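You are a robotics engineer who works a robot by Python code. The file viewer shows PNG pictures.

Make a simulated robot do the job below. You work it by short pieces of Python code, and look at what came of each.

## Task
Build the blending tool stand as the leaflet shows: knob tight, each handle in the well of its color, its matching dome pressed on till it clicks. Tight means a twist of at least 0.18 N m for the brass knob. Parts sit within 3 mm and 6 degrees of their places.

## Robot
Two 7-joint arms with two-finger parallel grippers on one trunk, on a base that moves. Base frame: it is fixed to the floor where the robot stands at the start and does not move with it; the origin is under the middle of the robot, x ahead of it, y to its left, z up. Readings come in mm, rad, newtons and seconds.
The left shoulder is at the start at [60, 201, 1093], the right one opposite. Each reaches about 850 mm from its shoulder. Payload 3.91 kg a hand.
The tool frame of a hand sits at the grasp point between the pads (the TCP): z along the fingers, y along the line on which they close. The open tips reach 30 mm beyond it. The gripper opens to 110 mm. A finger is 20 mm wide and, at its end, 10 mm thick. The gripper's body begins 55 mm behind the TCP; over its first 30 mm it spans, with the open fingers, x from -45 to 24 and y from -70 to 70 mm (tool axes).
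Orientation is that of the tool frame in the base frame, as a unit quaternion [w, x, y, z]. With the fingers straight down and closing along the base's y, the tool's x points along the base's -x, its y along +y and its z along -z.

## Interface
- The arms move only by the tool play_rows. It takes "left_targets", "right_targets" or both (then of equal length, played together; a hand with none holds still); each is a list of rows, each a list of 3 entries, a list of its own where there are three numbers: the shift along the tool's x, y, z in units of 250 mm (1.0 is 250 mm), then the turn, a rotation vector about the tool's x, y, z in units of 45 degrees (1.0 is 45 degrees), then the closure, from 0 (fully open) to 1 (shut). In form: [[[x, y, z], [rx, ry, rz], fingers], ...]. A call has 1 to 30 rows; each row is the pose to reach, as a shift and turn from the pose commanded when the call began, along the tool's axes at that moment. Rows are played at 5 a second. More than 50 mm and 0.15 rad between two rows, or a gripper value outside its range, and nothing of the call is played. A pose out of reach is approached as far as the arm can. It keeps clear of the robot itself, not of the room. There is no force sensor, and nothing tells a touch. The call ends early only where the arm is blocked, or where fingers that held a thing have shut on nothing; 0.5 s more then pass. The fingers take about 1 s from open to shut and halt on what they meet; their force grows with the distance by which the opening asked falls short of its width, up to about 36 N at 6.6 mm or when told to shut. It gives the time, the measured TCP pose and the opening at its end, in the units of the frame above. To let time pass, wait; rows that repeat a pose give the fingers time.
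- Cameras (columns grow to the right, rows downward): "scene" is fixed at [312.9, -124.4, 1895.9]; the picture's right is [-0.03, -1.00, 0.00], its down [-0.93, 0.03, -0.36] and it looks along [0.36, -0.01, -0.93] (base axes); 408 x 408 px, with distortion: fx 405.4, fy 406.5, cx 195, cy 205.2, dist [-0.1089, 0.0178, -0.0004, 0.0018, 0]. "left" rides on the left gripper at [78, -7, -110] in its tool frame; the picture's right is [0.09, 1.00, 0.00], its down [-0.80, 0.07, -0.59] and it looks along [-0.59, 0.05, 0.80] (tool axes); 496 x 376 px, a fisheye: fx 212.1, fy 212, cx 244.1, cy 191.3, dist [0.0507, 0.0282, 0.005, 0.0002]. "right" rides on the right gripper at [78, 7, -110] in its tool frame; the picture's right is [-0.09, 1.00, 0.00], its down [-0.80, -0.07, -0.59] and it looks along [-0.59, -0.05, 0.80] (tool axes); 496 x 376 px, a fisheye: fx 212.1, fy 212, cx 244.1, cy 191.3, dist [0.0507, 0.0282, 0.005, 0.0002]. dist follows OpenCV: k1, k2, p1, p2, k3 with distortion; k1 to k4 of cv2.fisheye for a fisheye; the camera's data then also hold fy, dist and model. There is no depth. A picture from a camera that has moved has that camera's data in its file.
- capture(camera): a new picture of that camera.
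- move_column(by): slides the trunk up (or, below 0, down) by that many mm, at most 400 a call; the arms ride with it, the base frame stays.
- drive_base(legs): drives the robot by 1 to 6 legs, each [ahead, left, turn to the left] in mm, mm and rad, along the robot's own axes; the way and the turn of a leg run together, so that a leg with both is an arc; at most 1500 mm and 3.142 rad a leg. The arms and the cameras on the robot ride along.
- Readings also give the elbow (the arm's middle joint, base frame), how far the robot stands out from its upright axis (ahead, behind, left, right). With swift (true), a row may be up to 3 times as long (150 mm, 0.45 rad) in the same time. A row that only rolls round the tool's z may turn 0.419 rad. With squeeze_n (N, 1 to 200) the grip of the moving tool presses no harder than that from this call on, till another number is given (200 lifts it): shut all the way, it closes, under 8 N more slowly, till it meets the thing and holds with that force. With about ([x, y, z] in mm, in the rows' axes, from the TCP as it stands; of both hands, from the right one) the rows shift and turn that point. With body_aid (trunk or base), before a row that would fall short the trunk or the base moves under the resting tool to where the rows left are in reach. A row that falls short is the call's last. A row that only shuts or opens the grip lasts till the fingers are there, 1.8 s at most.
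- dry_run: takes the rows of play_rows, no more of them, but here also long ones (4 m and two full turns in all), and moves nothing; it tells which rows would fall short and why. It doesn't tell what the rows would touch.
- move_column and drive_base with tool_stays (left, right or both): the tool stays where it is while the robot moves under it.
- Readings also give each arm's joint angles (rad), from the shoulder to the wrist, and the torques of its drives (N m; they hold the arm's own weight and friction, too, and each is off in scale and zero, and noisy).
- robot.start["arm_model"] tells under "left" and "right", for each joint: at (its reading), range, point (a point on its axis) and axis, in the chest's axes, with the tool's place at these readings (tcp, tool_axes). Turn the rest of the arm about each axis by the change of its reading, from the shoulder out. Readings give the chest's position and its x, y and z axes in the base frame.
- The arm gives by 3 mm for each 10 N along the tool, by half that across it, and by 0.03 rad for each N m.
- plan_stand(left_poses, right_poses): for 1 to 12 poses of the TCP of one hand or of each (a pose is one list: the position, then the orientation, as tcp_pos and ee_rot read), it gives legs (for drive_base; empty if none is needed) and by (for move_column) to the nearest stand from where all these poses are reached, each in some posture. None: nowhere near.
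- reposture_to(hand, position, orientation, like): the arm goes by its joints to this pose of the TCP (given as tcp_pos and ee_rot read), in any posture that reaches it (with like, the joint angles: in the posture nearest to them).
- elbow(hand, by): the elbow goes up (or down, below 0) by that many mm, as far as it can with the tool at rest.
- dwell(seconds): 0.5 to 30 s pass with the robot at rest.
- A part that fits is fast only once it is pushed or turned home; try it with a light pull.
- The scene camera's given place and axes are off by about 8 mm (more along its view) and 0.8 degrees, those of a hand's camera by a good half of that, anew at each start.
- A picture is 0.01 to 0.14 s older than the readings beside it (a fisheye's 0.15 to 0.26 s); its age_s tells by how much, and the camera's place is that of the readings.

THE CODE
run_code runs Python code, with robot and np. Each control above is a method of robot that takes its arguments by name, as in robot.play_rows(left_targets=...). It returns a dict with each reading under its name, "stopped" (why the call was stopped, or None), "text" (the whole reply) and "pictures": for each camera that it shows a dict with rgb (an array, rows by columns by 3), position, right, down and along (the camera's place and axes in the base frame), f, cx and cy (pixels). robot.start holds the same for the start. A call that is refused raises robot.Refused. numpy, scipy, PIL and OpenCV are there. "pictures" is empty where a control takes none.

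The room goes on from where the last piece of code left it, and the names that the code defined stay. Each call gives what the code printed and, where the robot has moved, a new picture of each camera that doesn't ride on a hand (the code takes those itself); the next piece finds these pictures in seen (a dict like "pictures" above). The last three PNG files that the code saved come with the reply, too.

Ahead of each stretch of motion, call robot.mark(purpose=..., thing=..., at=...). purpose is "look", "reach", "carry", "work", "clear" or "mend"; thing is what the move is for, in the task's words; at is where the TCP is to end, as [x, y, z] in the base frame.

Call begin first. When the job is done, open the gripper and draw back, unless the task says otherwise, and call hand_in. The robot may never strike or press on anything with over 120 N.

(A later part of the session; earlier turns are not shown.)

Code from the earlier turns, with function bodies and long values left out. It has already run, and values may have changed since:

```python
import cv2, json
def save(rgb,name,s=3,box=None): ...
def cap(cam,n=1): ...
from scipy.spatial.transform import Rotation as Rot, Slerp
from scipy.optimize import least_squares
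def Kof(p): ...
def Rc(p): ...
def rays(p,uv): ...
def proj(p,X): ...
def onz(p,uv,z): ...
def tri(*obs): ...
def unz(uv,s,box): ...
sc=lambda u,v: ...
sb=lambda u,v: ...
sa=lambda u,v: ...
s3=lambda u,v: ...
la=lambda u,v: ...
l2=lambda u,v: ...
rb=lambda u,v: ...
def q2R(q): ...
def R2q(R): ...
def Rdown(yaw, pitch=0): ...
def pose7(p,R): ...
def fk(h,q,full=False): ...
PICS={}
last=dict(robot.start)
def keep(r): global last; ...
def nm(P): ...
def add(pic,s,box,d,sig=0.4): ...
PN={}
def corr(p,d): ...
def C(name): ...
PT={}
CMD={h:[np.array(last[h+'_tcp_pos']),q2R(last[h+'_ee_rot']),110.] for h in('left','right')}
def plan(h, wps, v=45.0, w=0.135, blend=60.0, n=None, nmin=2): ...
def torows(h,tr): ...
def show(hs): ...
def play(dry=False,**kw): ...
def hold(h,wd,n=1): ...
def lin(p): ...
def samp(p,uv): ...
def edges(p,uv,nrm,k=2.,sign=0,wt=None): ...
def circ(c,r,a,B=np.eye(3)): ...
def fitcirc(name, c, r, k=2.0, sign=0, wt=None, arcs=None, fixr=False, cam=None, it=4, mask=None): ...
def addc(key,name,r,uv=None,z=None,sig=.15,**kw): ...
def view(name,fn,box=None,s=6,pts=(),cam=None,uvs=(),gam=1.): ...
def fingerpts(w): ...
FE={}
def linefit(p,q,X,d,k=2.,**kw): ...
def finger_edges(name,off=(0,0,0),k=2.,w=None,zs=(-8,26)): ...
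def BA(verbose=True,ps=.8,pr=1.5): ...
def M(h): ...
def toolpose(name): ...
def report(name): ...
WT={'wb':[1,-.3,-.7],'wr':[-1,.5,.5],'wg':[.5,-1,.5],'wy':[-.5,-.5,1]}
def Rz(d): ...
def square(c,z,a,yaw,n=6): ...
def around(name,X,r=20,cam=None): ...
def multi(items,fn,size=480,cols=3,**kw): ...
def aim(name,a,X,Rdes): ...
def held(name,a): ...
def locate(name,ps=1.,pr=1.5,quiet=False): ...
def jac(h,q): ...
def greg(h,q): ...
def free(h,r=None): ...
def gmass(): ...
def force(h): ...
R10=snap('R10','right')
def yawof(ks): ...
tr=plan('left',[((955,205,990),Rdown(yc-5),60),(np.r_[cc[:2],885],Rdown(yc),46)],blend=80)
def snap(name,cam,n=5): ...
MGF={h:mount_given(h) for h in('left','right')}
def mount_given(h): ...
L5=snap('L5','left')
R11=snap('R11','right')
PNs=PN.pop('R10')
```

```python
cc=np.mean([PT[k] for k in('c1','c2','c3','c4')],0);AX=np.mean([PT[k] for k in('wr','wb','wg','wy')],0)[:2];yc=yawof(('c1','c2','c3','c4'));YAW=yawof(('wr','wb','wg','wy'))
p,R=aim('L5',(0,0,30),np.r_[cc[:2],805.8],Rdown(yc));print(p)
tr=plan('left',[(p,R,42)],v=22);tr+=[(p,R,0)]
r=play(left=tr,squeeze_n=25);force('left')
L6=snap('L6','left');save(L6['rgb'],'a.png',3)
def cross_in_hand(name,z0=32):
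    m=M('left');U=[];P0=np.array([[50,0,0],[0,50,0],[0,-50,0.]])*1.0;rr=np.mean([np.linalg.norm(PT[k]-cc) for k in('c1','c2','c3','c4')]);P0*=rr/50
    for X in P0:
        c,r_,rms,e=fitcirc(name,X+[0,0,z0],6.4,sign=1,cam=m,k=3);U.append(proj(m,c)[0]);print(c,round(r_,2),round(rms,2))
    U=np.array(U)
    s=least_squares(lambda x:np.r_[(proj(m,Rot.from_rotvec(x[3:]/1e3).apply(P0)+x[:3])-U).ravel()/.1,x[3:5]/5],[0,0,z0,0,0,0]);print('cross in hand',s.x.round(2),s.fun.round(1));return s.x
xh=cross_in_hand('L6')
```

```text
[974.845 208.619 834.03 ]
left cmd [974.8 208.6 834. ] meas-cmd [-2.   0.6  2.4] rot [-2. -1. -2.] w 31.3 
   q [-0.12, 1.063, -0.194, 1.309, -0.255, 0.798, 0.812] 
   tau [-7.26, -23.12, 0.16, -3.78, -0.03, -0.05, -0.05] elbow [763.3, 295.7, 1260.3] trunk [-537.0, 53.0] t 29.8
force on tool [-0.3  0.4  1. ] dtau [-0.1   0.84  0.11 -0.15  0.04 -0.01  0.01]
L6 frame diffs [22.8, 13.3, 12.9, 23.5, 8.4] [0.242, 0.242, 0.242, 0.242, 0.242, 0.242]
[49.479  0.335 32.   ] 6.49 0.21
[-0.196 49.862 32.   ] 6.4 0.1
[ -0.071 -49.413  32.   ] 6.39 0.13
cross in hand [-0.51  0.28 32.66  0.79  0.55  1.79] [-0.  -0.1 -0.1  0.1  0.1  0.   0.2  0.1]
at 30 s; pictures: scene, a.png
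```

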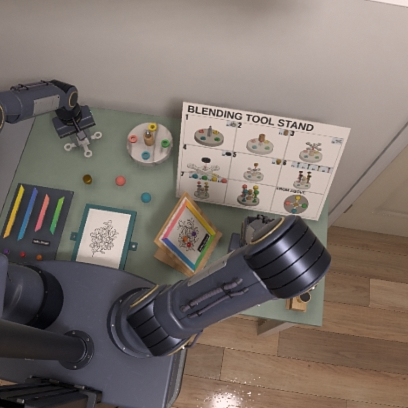

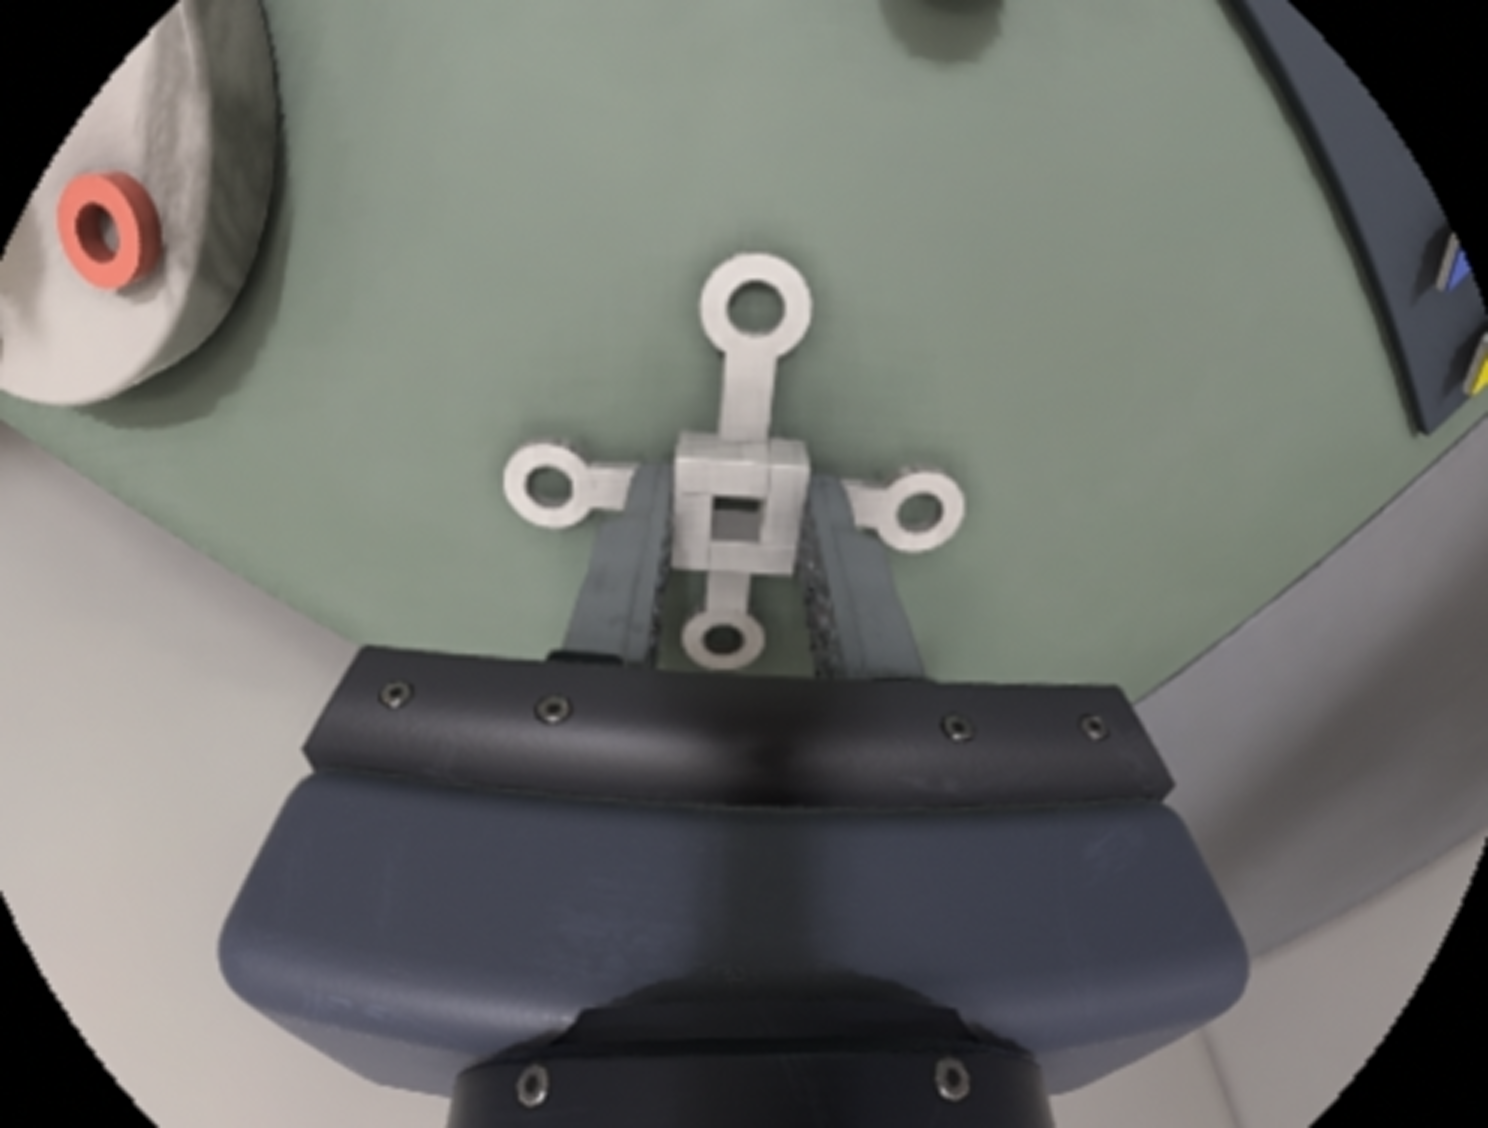

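```python
robot.mark(purpose='carry',thing='white cross (handle holder)',at=[952,-4,899])
p0=CMD['left'][0].copy();aC=np.r_[xh[:2],xh[2]+5]
p,R=aim('L5',aC,np.r_[AX,925],Rdown(YAW))
tr=plan('left',[(np.r_[p0[:2],975],Rdown(yc-8),None),(p+[0,0,22],R,None),(p,R,None)],blend=[100,20])
r=play(left=tr);free('left')
L7=snap('L7','left');save(L7['rgb'],'a.png',3);xh=cross_in_hand('L7')
view('L7','b.png',(160,50,330,230),7)
```

```text
left cmd [952.9  -3.  960.9] meas-cmd [-1.8  1.1  2.6] rot [-3.  1. -2.] w 31.3 
   q [-0.445, 1.155, -0.031, 0.895, -0.305, 1.25, 0.555] 
   tau [-7.24, -26.05, 0.48, -5.05, -0.03, 0.0, -0.05] elbow [728.3, 200.6, 1265.6] trunk [-537.0, 53.0] t 32.6
L7 frame diffs [6.8, 2.0, 15.0, 7.1, 4.8] [0.234, 0.234, 0.234, 0.234, 0.234, 0.234]
[49.448  0.273 32.   ] 6.57 0.23
[-0.291 49.931 32.   ] 6.48 0.11
[ -0.078 -49.501  32.   ] 6.37 0.29
cross in hand [-0.48  0.22 32.48 -0.99  1.49  1.53] [ 0.1 -0.4 -0.3  0.2  0.2  0.3 -0.2  0.3]
at 33 s; pictures: scene, a.png, b.png
```

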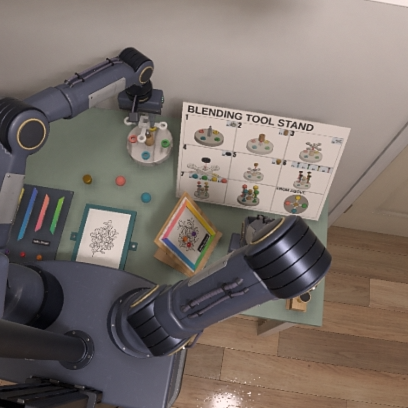

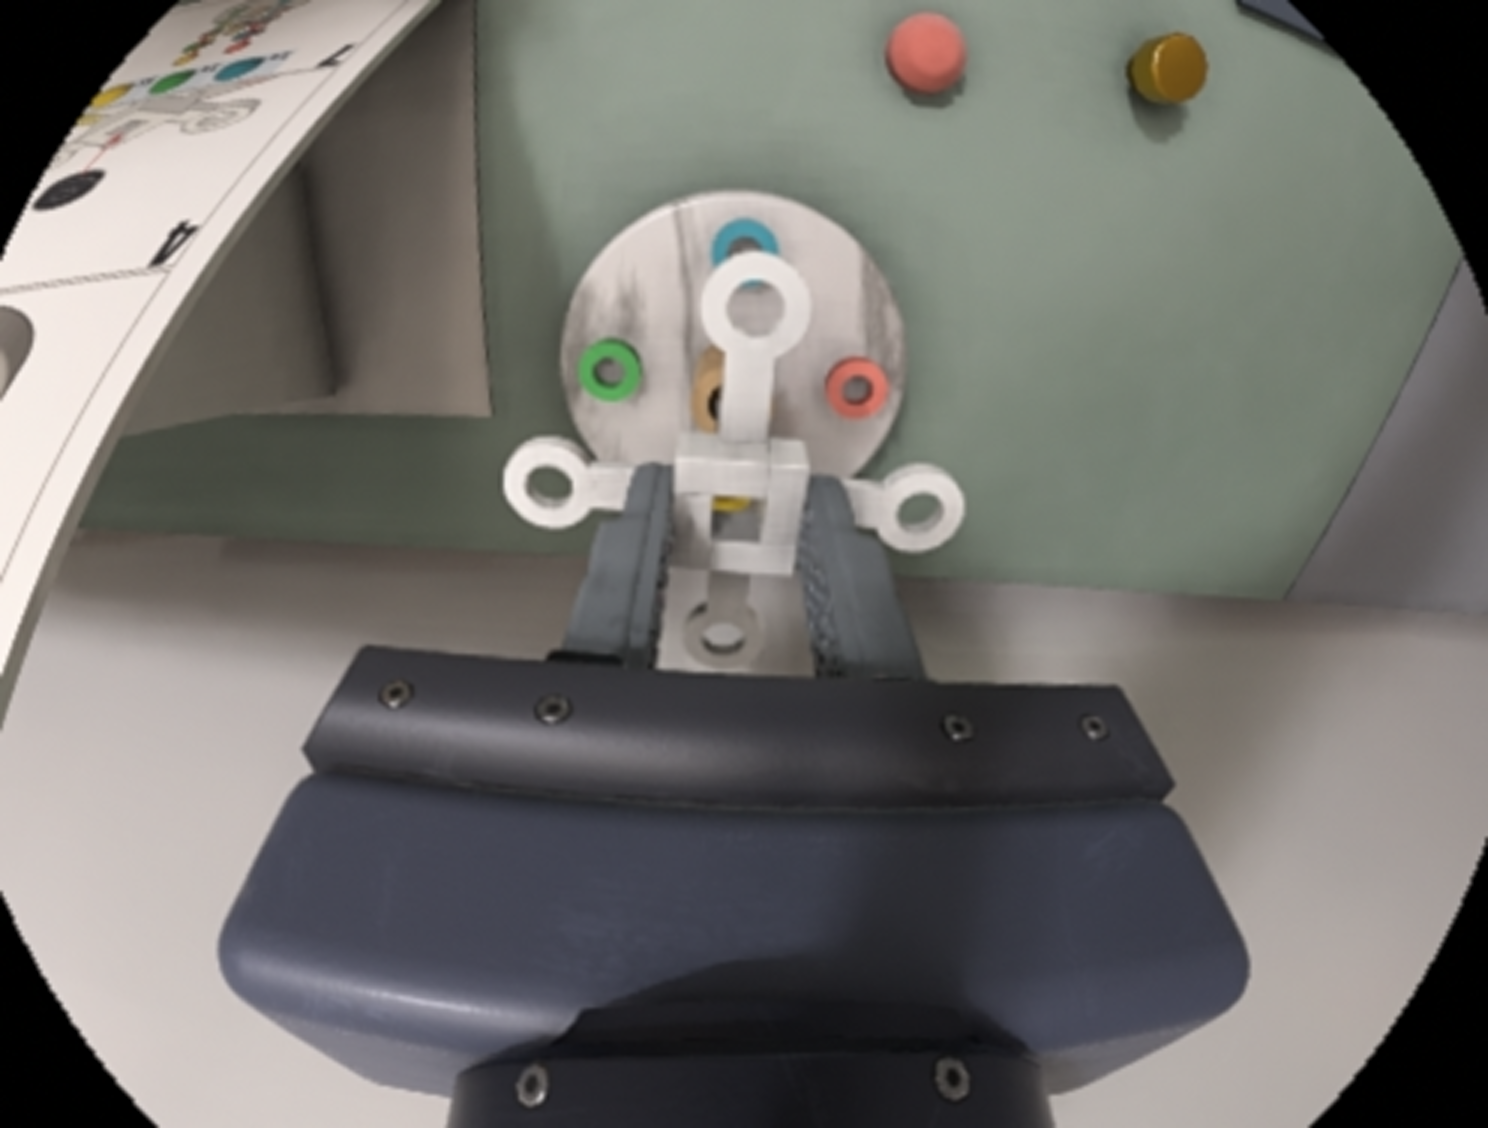

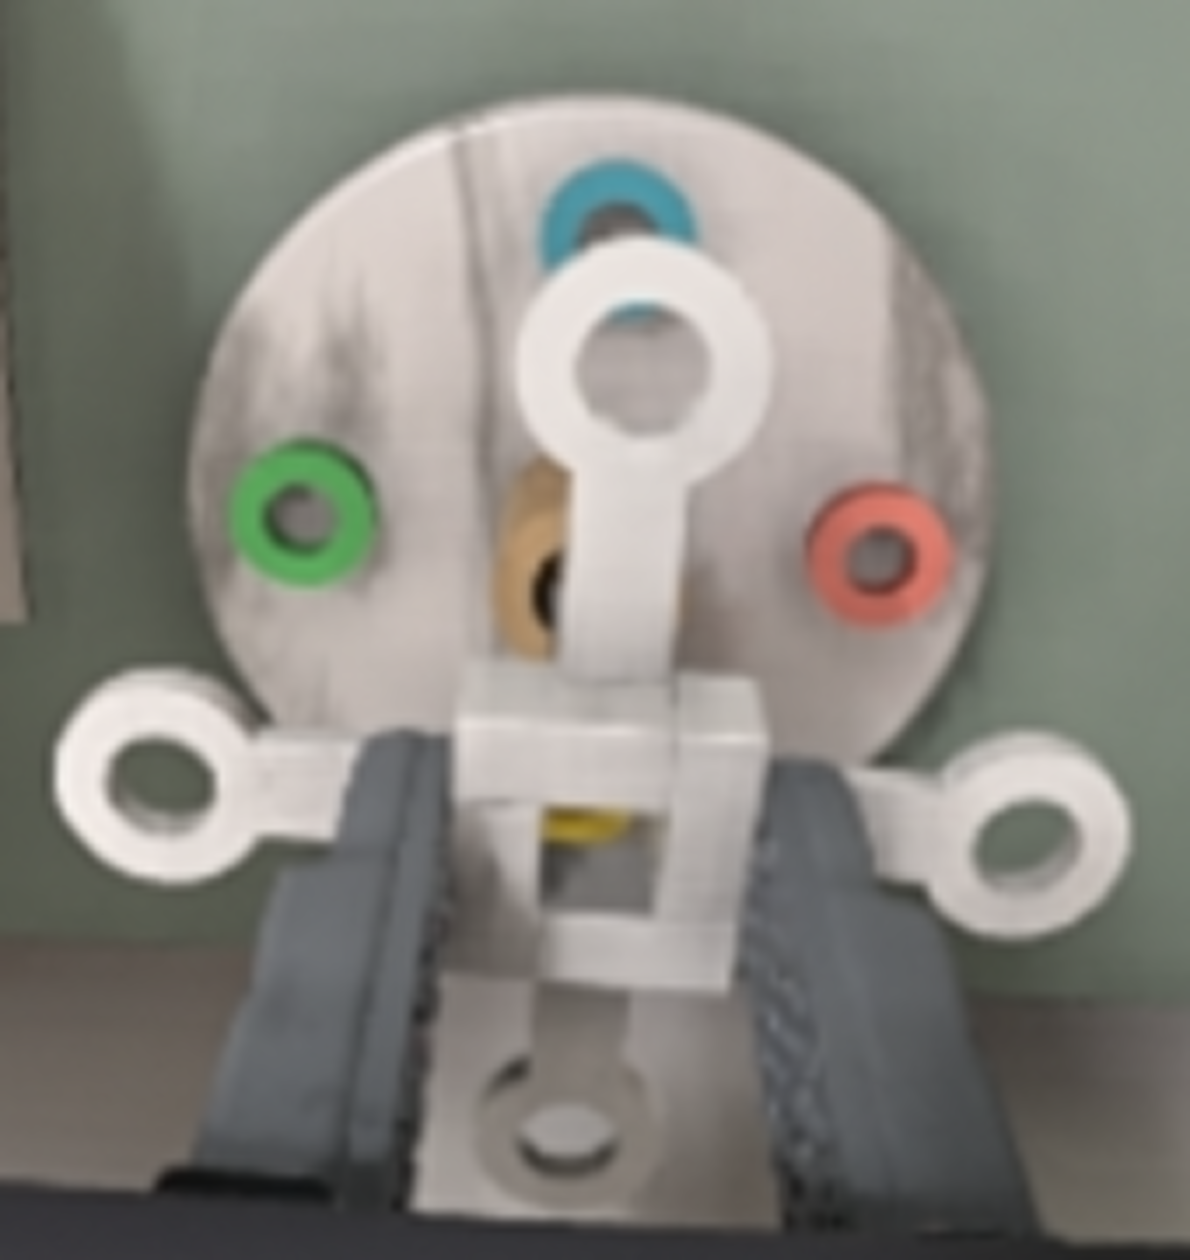

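```python
for k in('wr','wg'): addc(k,'L7',12.5,wt=WT[k],k=3)
addc('wb','L7',12.35,wt=WT['wb'],k=3,arcs=[(85,260)],fixr=True,sig=.25)
add('L7',3,(0,0),dict(knob=(1176,68),rdome=(927,53,.8),fw=(69,190,.6),f7g=(172,82,.6)),.4)
BA(['wr','wb','wg','wy','stud','knob']);report('L7')
AX=np.mean([PT[k] for k in('wr','wb','wg','wy')],0)[:2];YAW=yawof(('wr','wb','wg','wy'))
xh=cross_in_hand('L6');aC=np.r_[xh[:2],xh[2]+5];print(held('L7',aC),AX)
Rdes=Rdown(YAW)@Rot.from_rotvec([0,0,-xh[5]/1e3]).as_matrix()
p,R=aim('L7',aC,np.r_[AX,877],Rdes)
r=play(left=plan('left',[(p+[0,0,25],R,None),(p,R,None)],v=[20,10],blend=10));r=keep(robot.dwell(seconds=.5));show(['left']);force('left')
L8=snap('L8','left')
for k in('wr','wg'): addc(k,'L8',12.5,wt=WT[k],k=3)
view('L8','b.png',(150,50,340,230),7)
```

```text
wr L7 [960.7  46.  830.1] r 12.79 rms 0.2 72
wg L7 [942.4 -52.3 830.5] r 12.53 rms 0.13 72
wb L7 [902.8   6.  829.2] r 12.35 rms 0.09 44
L0 rms 0.24 [0.3 0.2 0.2 0.7 0.8 0.4] []
L1 rms 0.16 [-0.2  0.3 -0.4 -0.7 -0.5  0.4] []
L5 rms 0.14 [-1.2 -2.4 -0.6  0.5 -1.   0.3] []
L7 rms 0.13 [-0.3  0.2 -0.2 -0.2 -0.6  0.1] []
R0 rms 0.2 [ 0.6 -0.5 -0.4  0.3  1.4  0.8] []
R1 rms 0.2 [-0.3 -0.4 -0.8 -0.3  0.7 -0.2] []
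R10 rms 0.25 [ 0.3 -0.1  1.1  0.3  0.8 -0.3] []
R2 rms 0.23 [-0.2  1.3  1.3 -0.6 -0.7 -0.5] []
R4 rms 0.15 [ 0.2 -0.  -1.1  0.5 -0.8 -1. ] []
R5 rms 0.24 [-0.3  0.4 -0.2  0.4  0.2 -1.8] []
R6 rms 0.17 [ 1.1  0.1  0.1 -0.1  0.5 -0.2] []
R7 rms 0.03 [ 1.   0.5  0.2 -0.4  0.4  0.9] []
R8 rms 0.11 [ 0.2 -0.1 -0.5  0.4  0.4  0.4] []
R9 rms 0.06 [ 0.1 -1.4  2.3  0.1 -0.7 -0.4] []
S0 rms 0.14  []
fingers left 89 0.23
fingers right 124 0.38
scene [-0.8 -2.8 -7.   8.1  3.5 -8.9] sd [2.4 2.7 1.1 2.3 2.  1. ]
left [-1.1  0.9 -3.9  5.5 -1.6  7.4] sd [0.3 0.4 0.5 1.9 1.6 0.8]
right [2.3 1.2 2.2 3.1 4.6 6.5] sd [0.2 0.4 0.4 1.8 1.4 0.7]
FB [-0.284  0.262 -0.303 -0.529] [array([  80.735,   -7.62 , -112.92 ]), array([  73.312,    9.162, -108.387])]
wr [960.9  45.6 830.1]; wb [902.9   5.6 829.2]; wg [942.5 -52.8 830.4]; wy [1001.   -13.1  830.1]; stud [952.9  -3.8 886.5]; knob [833.3 180.2 820.7]; 
L7 est [950.2  -3.1 963. ] est-read [-0.9 -1.2 -0.5] [-1.  2.  2.] est-cmd [-2.7 -0.1  2.1] [-4.  3. -0.]
[49.482  0.344 32.   ] 6.49 0.21
[-0.209 49.874 32.   ] 6.4 0.1
[ -0.08  -49.426  32.   ] 6.39 0.13
cross in hand [-0.48  0.28 32.59  0.92  0.54  1.9 ] [-0.1 -0.1 -0.   0.1  0.1  0.   0.2  0.1]
[950.792  -2.969 925.361] [951.807  -3.675]
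left cmd [954.   -3.8 912.5] meas-cmd [-2.6  1.7  2. ] rot [-4.  1. -4.] w 31.3 
   q [-0.422, 1.222, -0.04, 0.922, -0.311, 1.154, 0.56] 
   tau [-7.16, -26.29, 0.41, -4.83, -0.07, -0.13, -0.03] elbow [740.4, 194.3, 1246.3] trunk [-537.0, 53.0] t 34.1
left cmd [954.   -3.8 912.5] meas-cmd [-2.5  1.7  2.3] rot [-4. -1. -4.] w 31.3 
   q [-0.422, 1.222, -0.04, 0.922, -0.311, 1.155, 0.56] 
   tau [-7.44, -26.69, 0.6, -4.91, -0.02, -0.04, -0.02] elbow [740.4, 194.3, 1246.3] trunk [-537.0, 53.0] t 34.6
force on tool [-0.   0.2 -0.5] dtau [-0.12 -0.37  0.12 -0.1   0.01 -0.04  0.03]
L8 frame diffs [7.4, 17.0, 16.5, 5.7, 8.6] [0.238, 0.238, 0.238, 0.238, 0.238, 0.238]
wr L8 [960.   44.2 830.1] r 12.92 rms 0.45 72
wg L8 [941.7 -53.8 830.4] r 12.58 rms 0.33 72
at 35 s; pictures: scene, b.png
```

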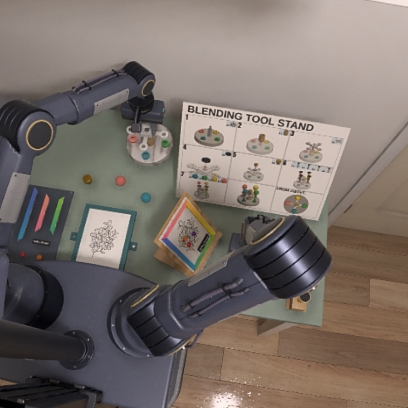

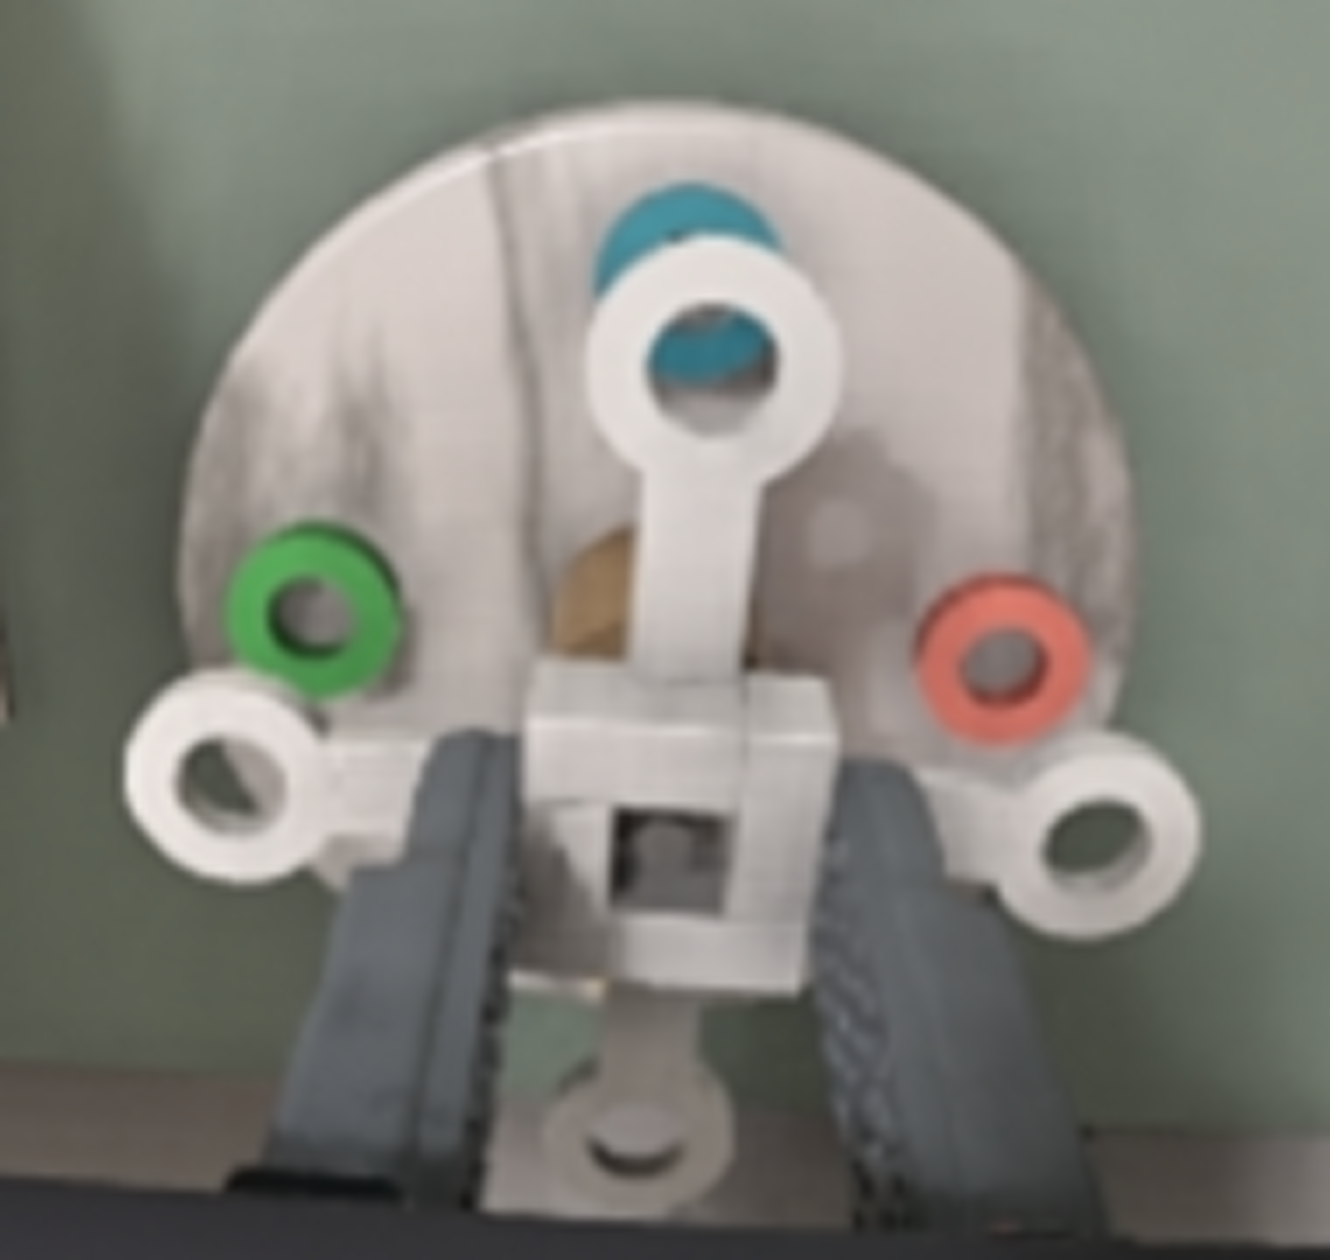

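```python
addc('wb','L8',12.35,wt=WT['wb'],k=3,arcs=[(110,255)],fixr=True,sig=.3)
locate('L8');print(held('L8',aC),AX);free('left')
print('stud',[onz(C('L8'),unz((668,838),7,(150,50)),z) for z in(886.5,888)])
p,R=aim('L8',aC,np.r_[AX,860],Rdes);print(p-CMD['left'][0])
r=play(left=plan('left',[(p+[0,0,14],R,None),(p,R,None)],v=[2.5,4],blend=1));force('left')
L9=snap('L9','left')
view('L9','b.png',(150,50,340,230),7)
```

```text
wb L8 [902.1   4.5 829.2] r 12.35 rms 0.15 37
loc L8 [ 1.1  0.7 -0.2 -0.2  0.6 -0.2] {'wr': [0.1, -0.0], 'wg': [-0.0, 0.0], 'wb': [-0.1, 0.1]}
L8 est [951.1  -2.7 915.1] est-read [-0.4 -0.6  0.3] [-1.  2.  3.] est-cmd [-2.8  1.   2.5] [-5.  0. -1.]
[951.753  -2.595 877.481] [951.807  -3.675]
stud [array([952.552,  -2.939, 886.5  ]), array([951.677,  -2.857, 888.   ])]
[  0.14   -1.131 -17.48 ]
left cmd [954.1  -4.9 895.1] meas-cmd [-1.9  1.2  3.5] rot [-6. -4. -6.] w 31.3 
   q [-0.417, 1.25, -0.044, 0.918, -0.311, 1.127, 0.562] 
   tau [-7.12, -25.97, 0.75, -4.4, 0.08, -0.15, -0.1] elbow [745.2, 191.1, 1236.5] trunk [-537.0, 53.0] t 36.4
force on tool [-0.1  0.6  1.8] dtau [ 0.35  0.84  0.17  0.45  0.1  -0.11 -0.08]
L9 frame diffs [17.4, 27.0, 14.5, 2.7, 6.3] [0.24, 0.24, 0.24, 0.24, 0.24, 0.24]
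at 36 s; pictures: scene, b.png
```

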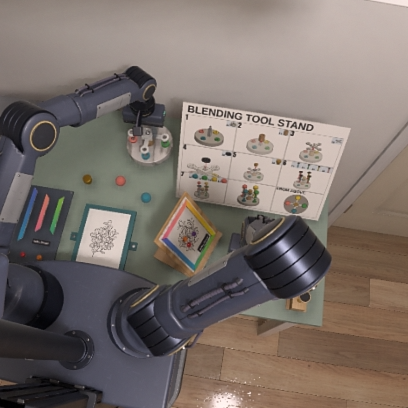

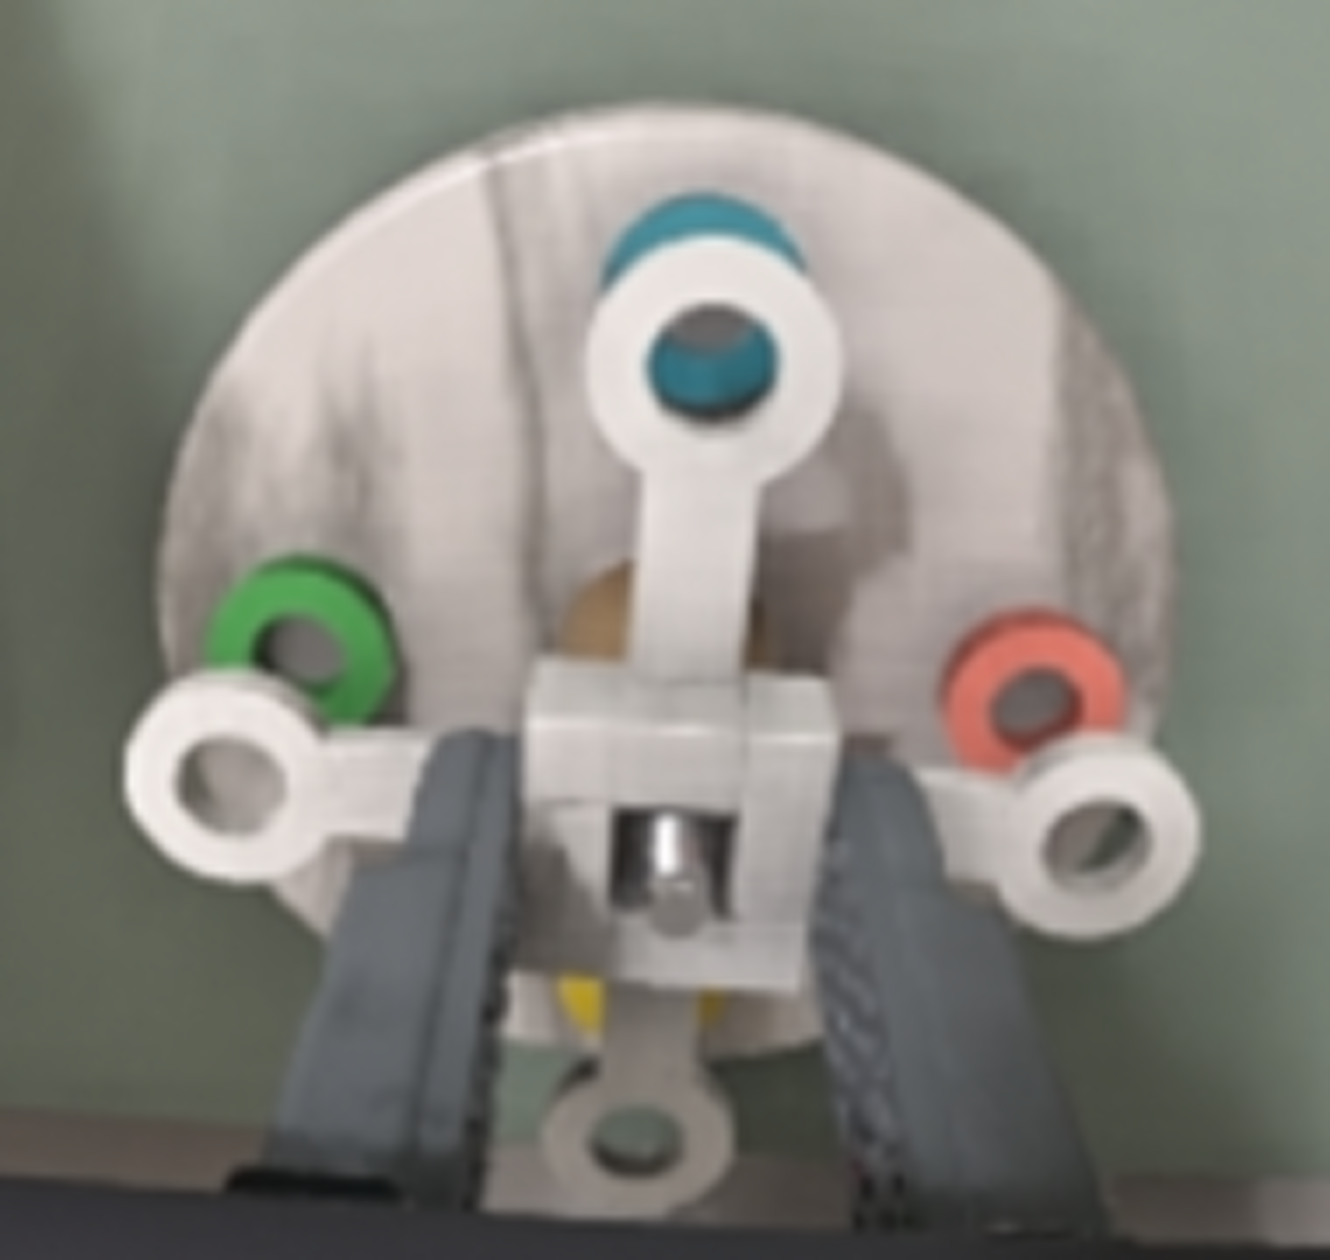

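```python
def release(h,wd,up,v=25):
    p0=CMD[h][0].copy();return hold(h,wd)+[(p_,R_,wd) for p_,R_,_ in plan(h,[(p0+up,None,None)],v=v)]
p0=CMD['left'][0].copy()
robot.mark(purpose='clear',thing='white cross (handle holder)',at=(p0+[0,0,50]).round().tolist())
r=play(left=release('left',46,[0,0,50],v=20));free('left')
L10=snap('L10','left')
robot.mark(purpose='reach',thing='brass knob',at=[833,180,835])
kn=PT['knob']
r=play(left=plan('left',[((925,45,958),Rdown(-6),None),((kn[0]+2,kn[1],945),Rdown(8),None),((kn[0]+2,kn[1],885),Rdown(10),None)],blend=55));free('left')
L11=snap('L11','left')
view('L10','a.png',(150,50,340,230),7);save(L11['rgb'],'b.png',3);view('L11','c.png',(205,110,285,190),14)
```

```text
left cmd [954.1  -4.9 945.1] meas-cmd [-2.3  0.5  2.9] rot [ 3. -0. -6.] w 46.2 
   q [-0.443, 1.182, -0.044, 0.89, -0.304, 1.232, 0.555] 
   tau [-6.95, -25.88, 0.38, -5.01, -0.03, 0.02, -0.09] elbow [734.1, 196.6, 1257.6] trunk [-537.0, 53.0] t 38.4
L10 frame diffs [9.4, 8.5, 13.0, 3.4, 2.7] [0.217, 0.217, 0.217, 0.217, 0.217, 0.217]
left cmd [835.3 180.2 885. ] meas-cmd [-0.6  2.2  0.4] rot [-2. -4. -2.] w 46.2 
   q [-0.337, 0.773, -0.202, 1.861, -0.358, 0.611, 0.855] 
   tau [-5.71, -17.31, 0.15, -3.04, -0.05, -0.15, -0.02] elbow [692.2, 295.2, 1344.0] trunk [-537.0, 53.0] t 41.1
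L11 frame diffs [17.1, 8.7, 16.2, 2.6, 44.7] [0.243, 0.243, 0.243, 0.243, 0.243, 0.243]
at 41 s; pictures: scene, a.png, b.png, c.png
```

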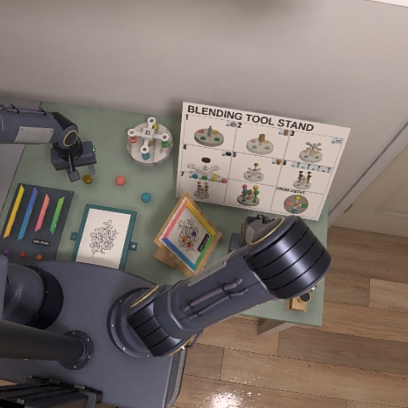

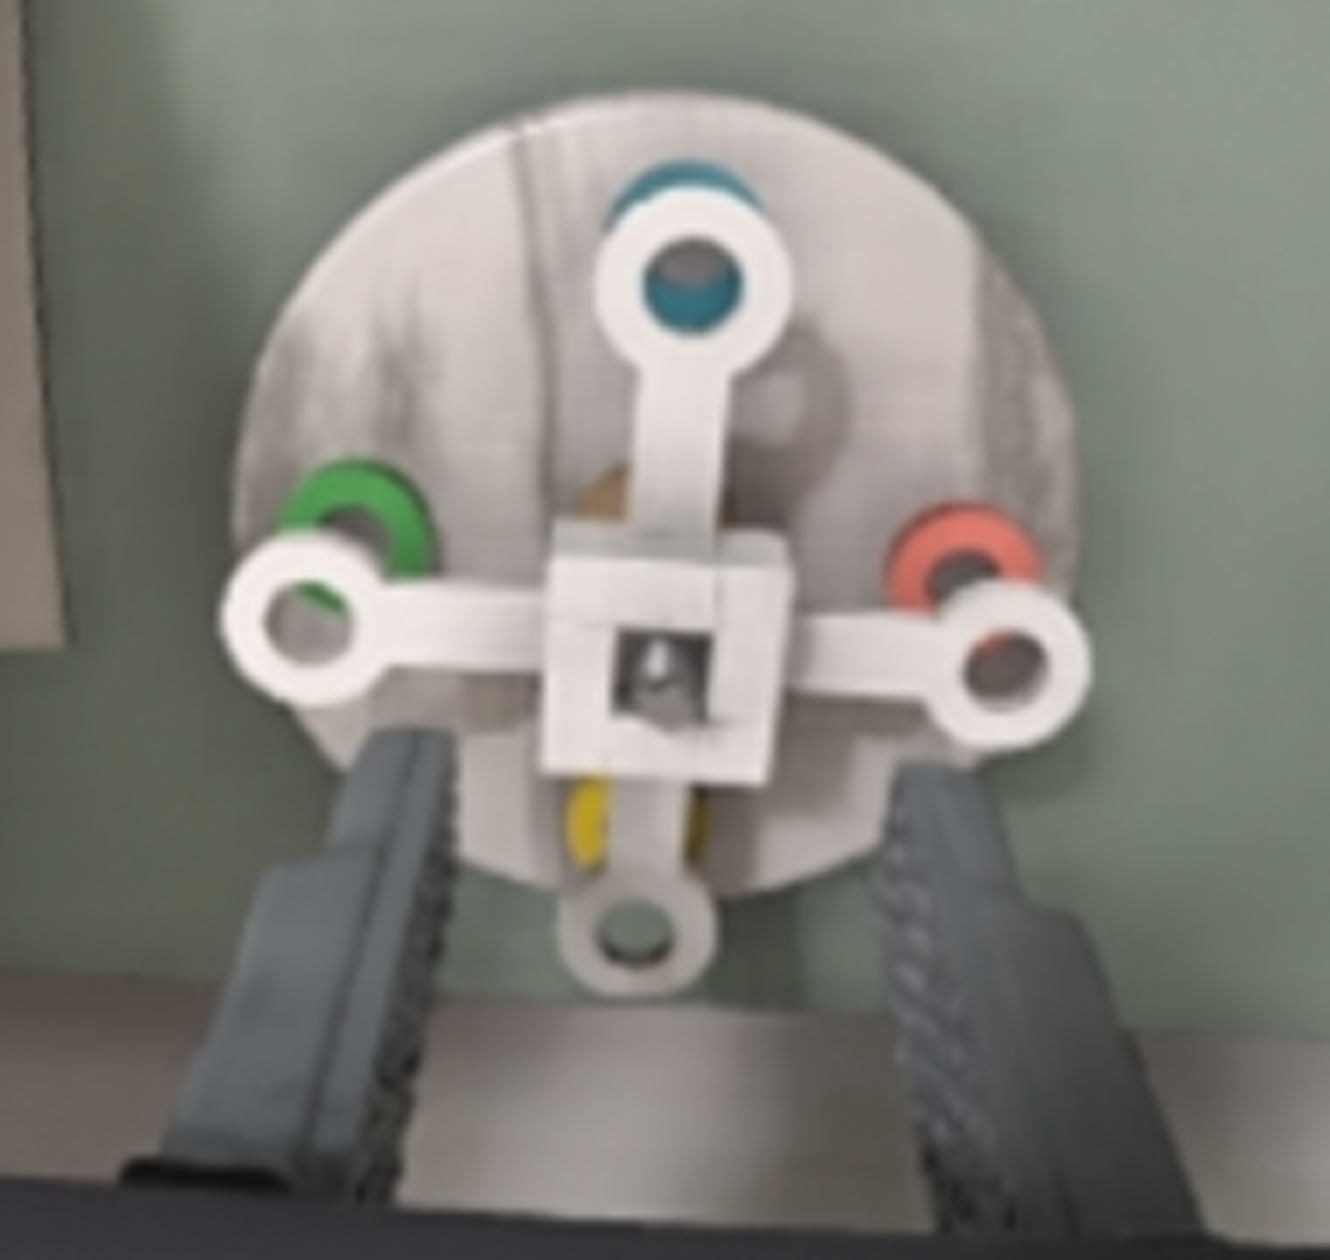

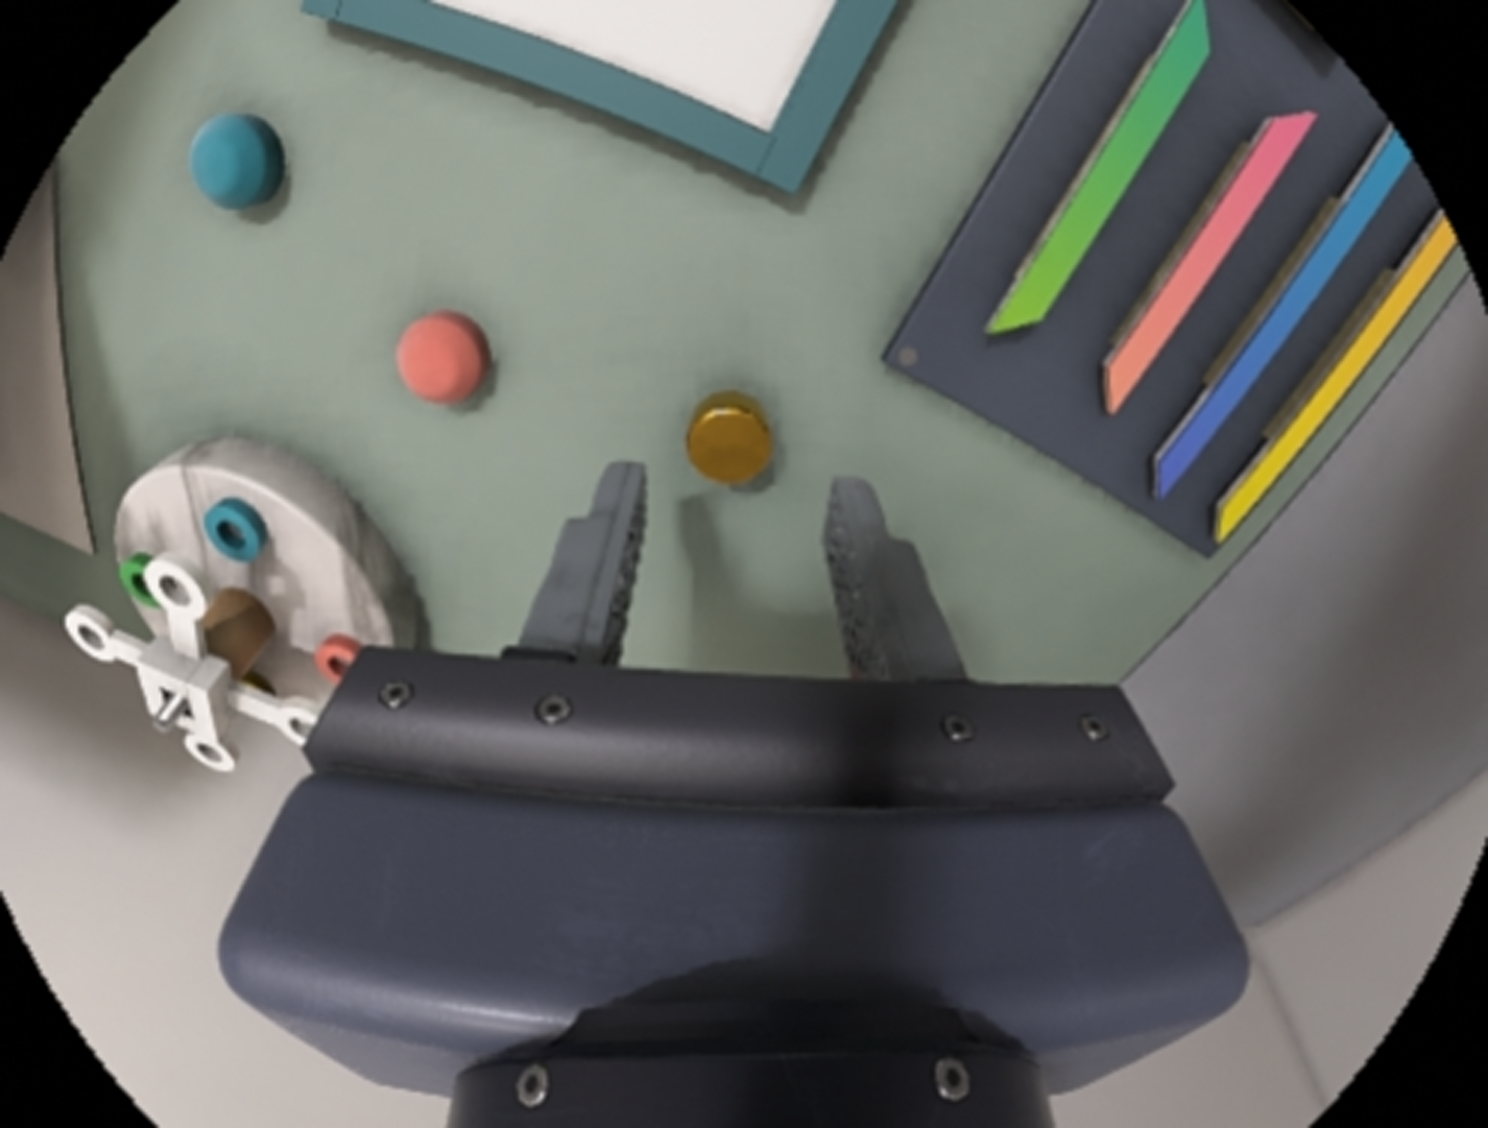

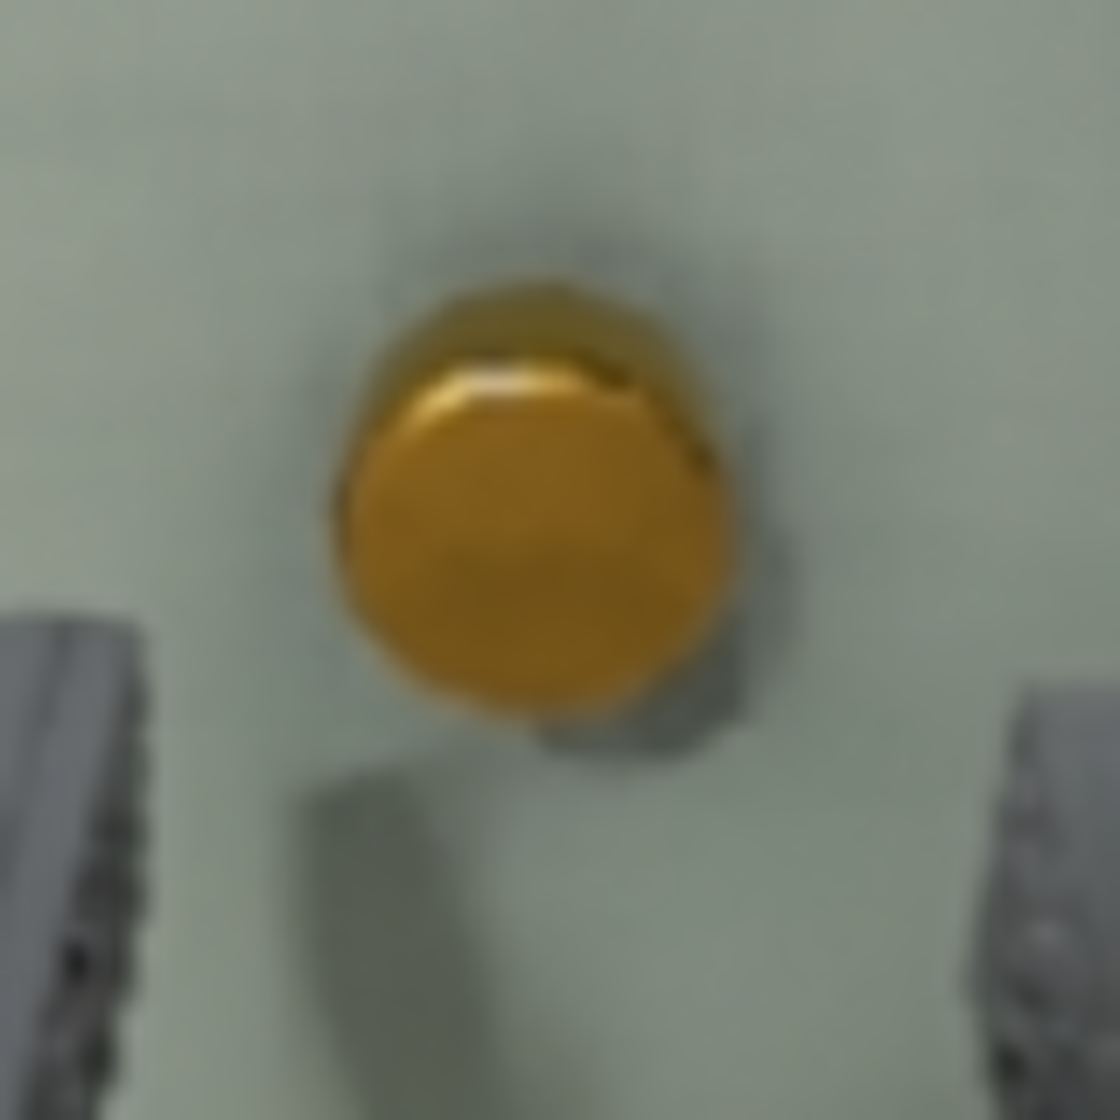

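```python
R12=snap('R12','right')
addc('bh','R12',13,sign=1,k=3,sig=.25);addc('rh','R12',13,sign=1,k=2,sig=.3);addc('washer','R12',13,sign=1,k=2.5)
locate('R12')
W_=PT['washer']
for z in(798,804): print(z,fitcirc('R12',np.r_[W_[:2],z],13,sign=1,k=2,arcs=[(-90,60)] if z>800 else [(90,240)])[:3],fitcirc('R12',np.r_[W_[:2],z],4.5,sign=-1,k=1.5,arcs=[(-90,60)] if z<800 else [(90,240)])[:3])
p,R=aim('R12',(0,0,30),np.r_[W_[:2],798.7],Rdown(-15));print(p)
robot.mark(purpose='reach',thing='black washer',at=p.round().tolist())
r=play(right=plan('right',[(p,R,36)],v=20));force('right')
R13=snap('R13','right');addc('washer','R13',13,sign=1,k=3,arcs=[(-60,30),(120,210)]);locate('R13')
view('R12','a.png',(205,105,275,175),14);view('R13','b.png',(170,110,320,230),8)
```

```text
R12 frame diffs [5.7, 19.9, 5.3, 7.7, 18.3] [0.231, 0.231, 0.231, 0.231, 0.231, 0.231]
bh R12 [ 517.6 -416.   891. ] r 12.9 rms 0.15 72
rh R12 [ 570.1 -426.   891.1] r 12.64 rms 0.15 68
washer R12 [ 575.3 -273.2  801.3] r 13.32 rms 0.33 72
loc R12 [-0.3 -0.2 -0.6  0.8 -0.1 -2.6] {'washer': [-0.0, -0.1], 'bh': [0.0, 0.1], 'rh': [0.1, 0.3]}
R12 est [ 573.  -272.4  875.4] est-read [0.7 1.  0.3] [ 0.  0. -1.] est-cmd [-1.   0.6  0.4] [-0. -2. -2.]
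798 (array([ 574.584, -273.388,  798.   ]), np.float64(12.634622210830576), np.float64(0.06534510552260105)) (array([ 574.869, -273.563,  798.   ]), np.float64(4.1845494027407355), np.float64(0.05298190318981475))
804 (array([ 574.043, -273.15 ,  804.   ]), np.float64(12.807413174995032), np.float64(0.05461980924362983)) (array([ 574.157, -273.134,  804.   ]), np.float64(4.319547166734931), np.float64(0.05732550849939327))
[ 575.511 -273.951  828.295]
right cmd [ 575.5 -274.   828.3] meas-cmd [-0.1  0.2  1.4] rot [-2. -1. -3.] w 36.7 
   q [0.62, 0.515, -0.08, 2.251, -1.002, 0.274, 0.342] 
   tau [-3.28, -9.43, 1.05, -1.05, 0.11, -0.25, 0.02] elbow [489.7, -279.8, 1338.9] trunk [-537.0, 53.0] t 42.6
force on tool [-1.1  0.   4.2] dtau [ 0.22  0.76  0.03 -0.11  0.1  -0.3  -0.09]
R13 frame diffs [7.6, 39.4, 26.0, 18.5, 18.3] [0.21, 0.21, 0.21, 0.21, 0.21, 0.21]
washer R13 [ 574.6 -274.2  801.3] r 13.95 rms 0.28 46
loc R13 [ 0.7 -0.3 -0.   0.1  0.2  0. ] {'washer': [0.0, -0.0]}
R13 est [ 574.2 -273.   829.8] est-read [-1.2  0.8  0.1] [ 2. -1.  0.] est-cmd [-1.3  0.9  1.5] [ 0. -2. -2.]
at 43 s; pictures: scene, a.png, b.png
```

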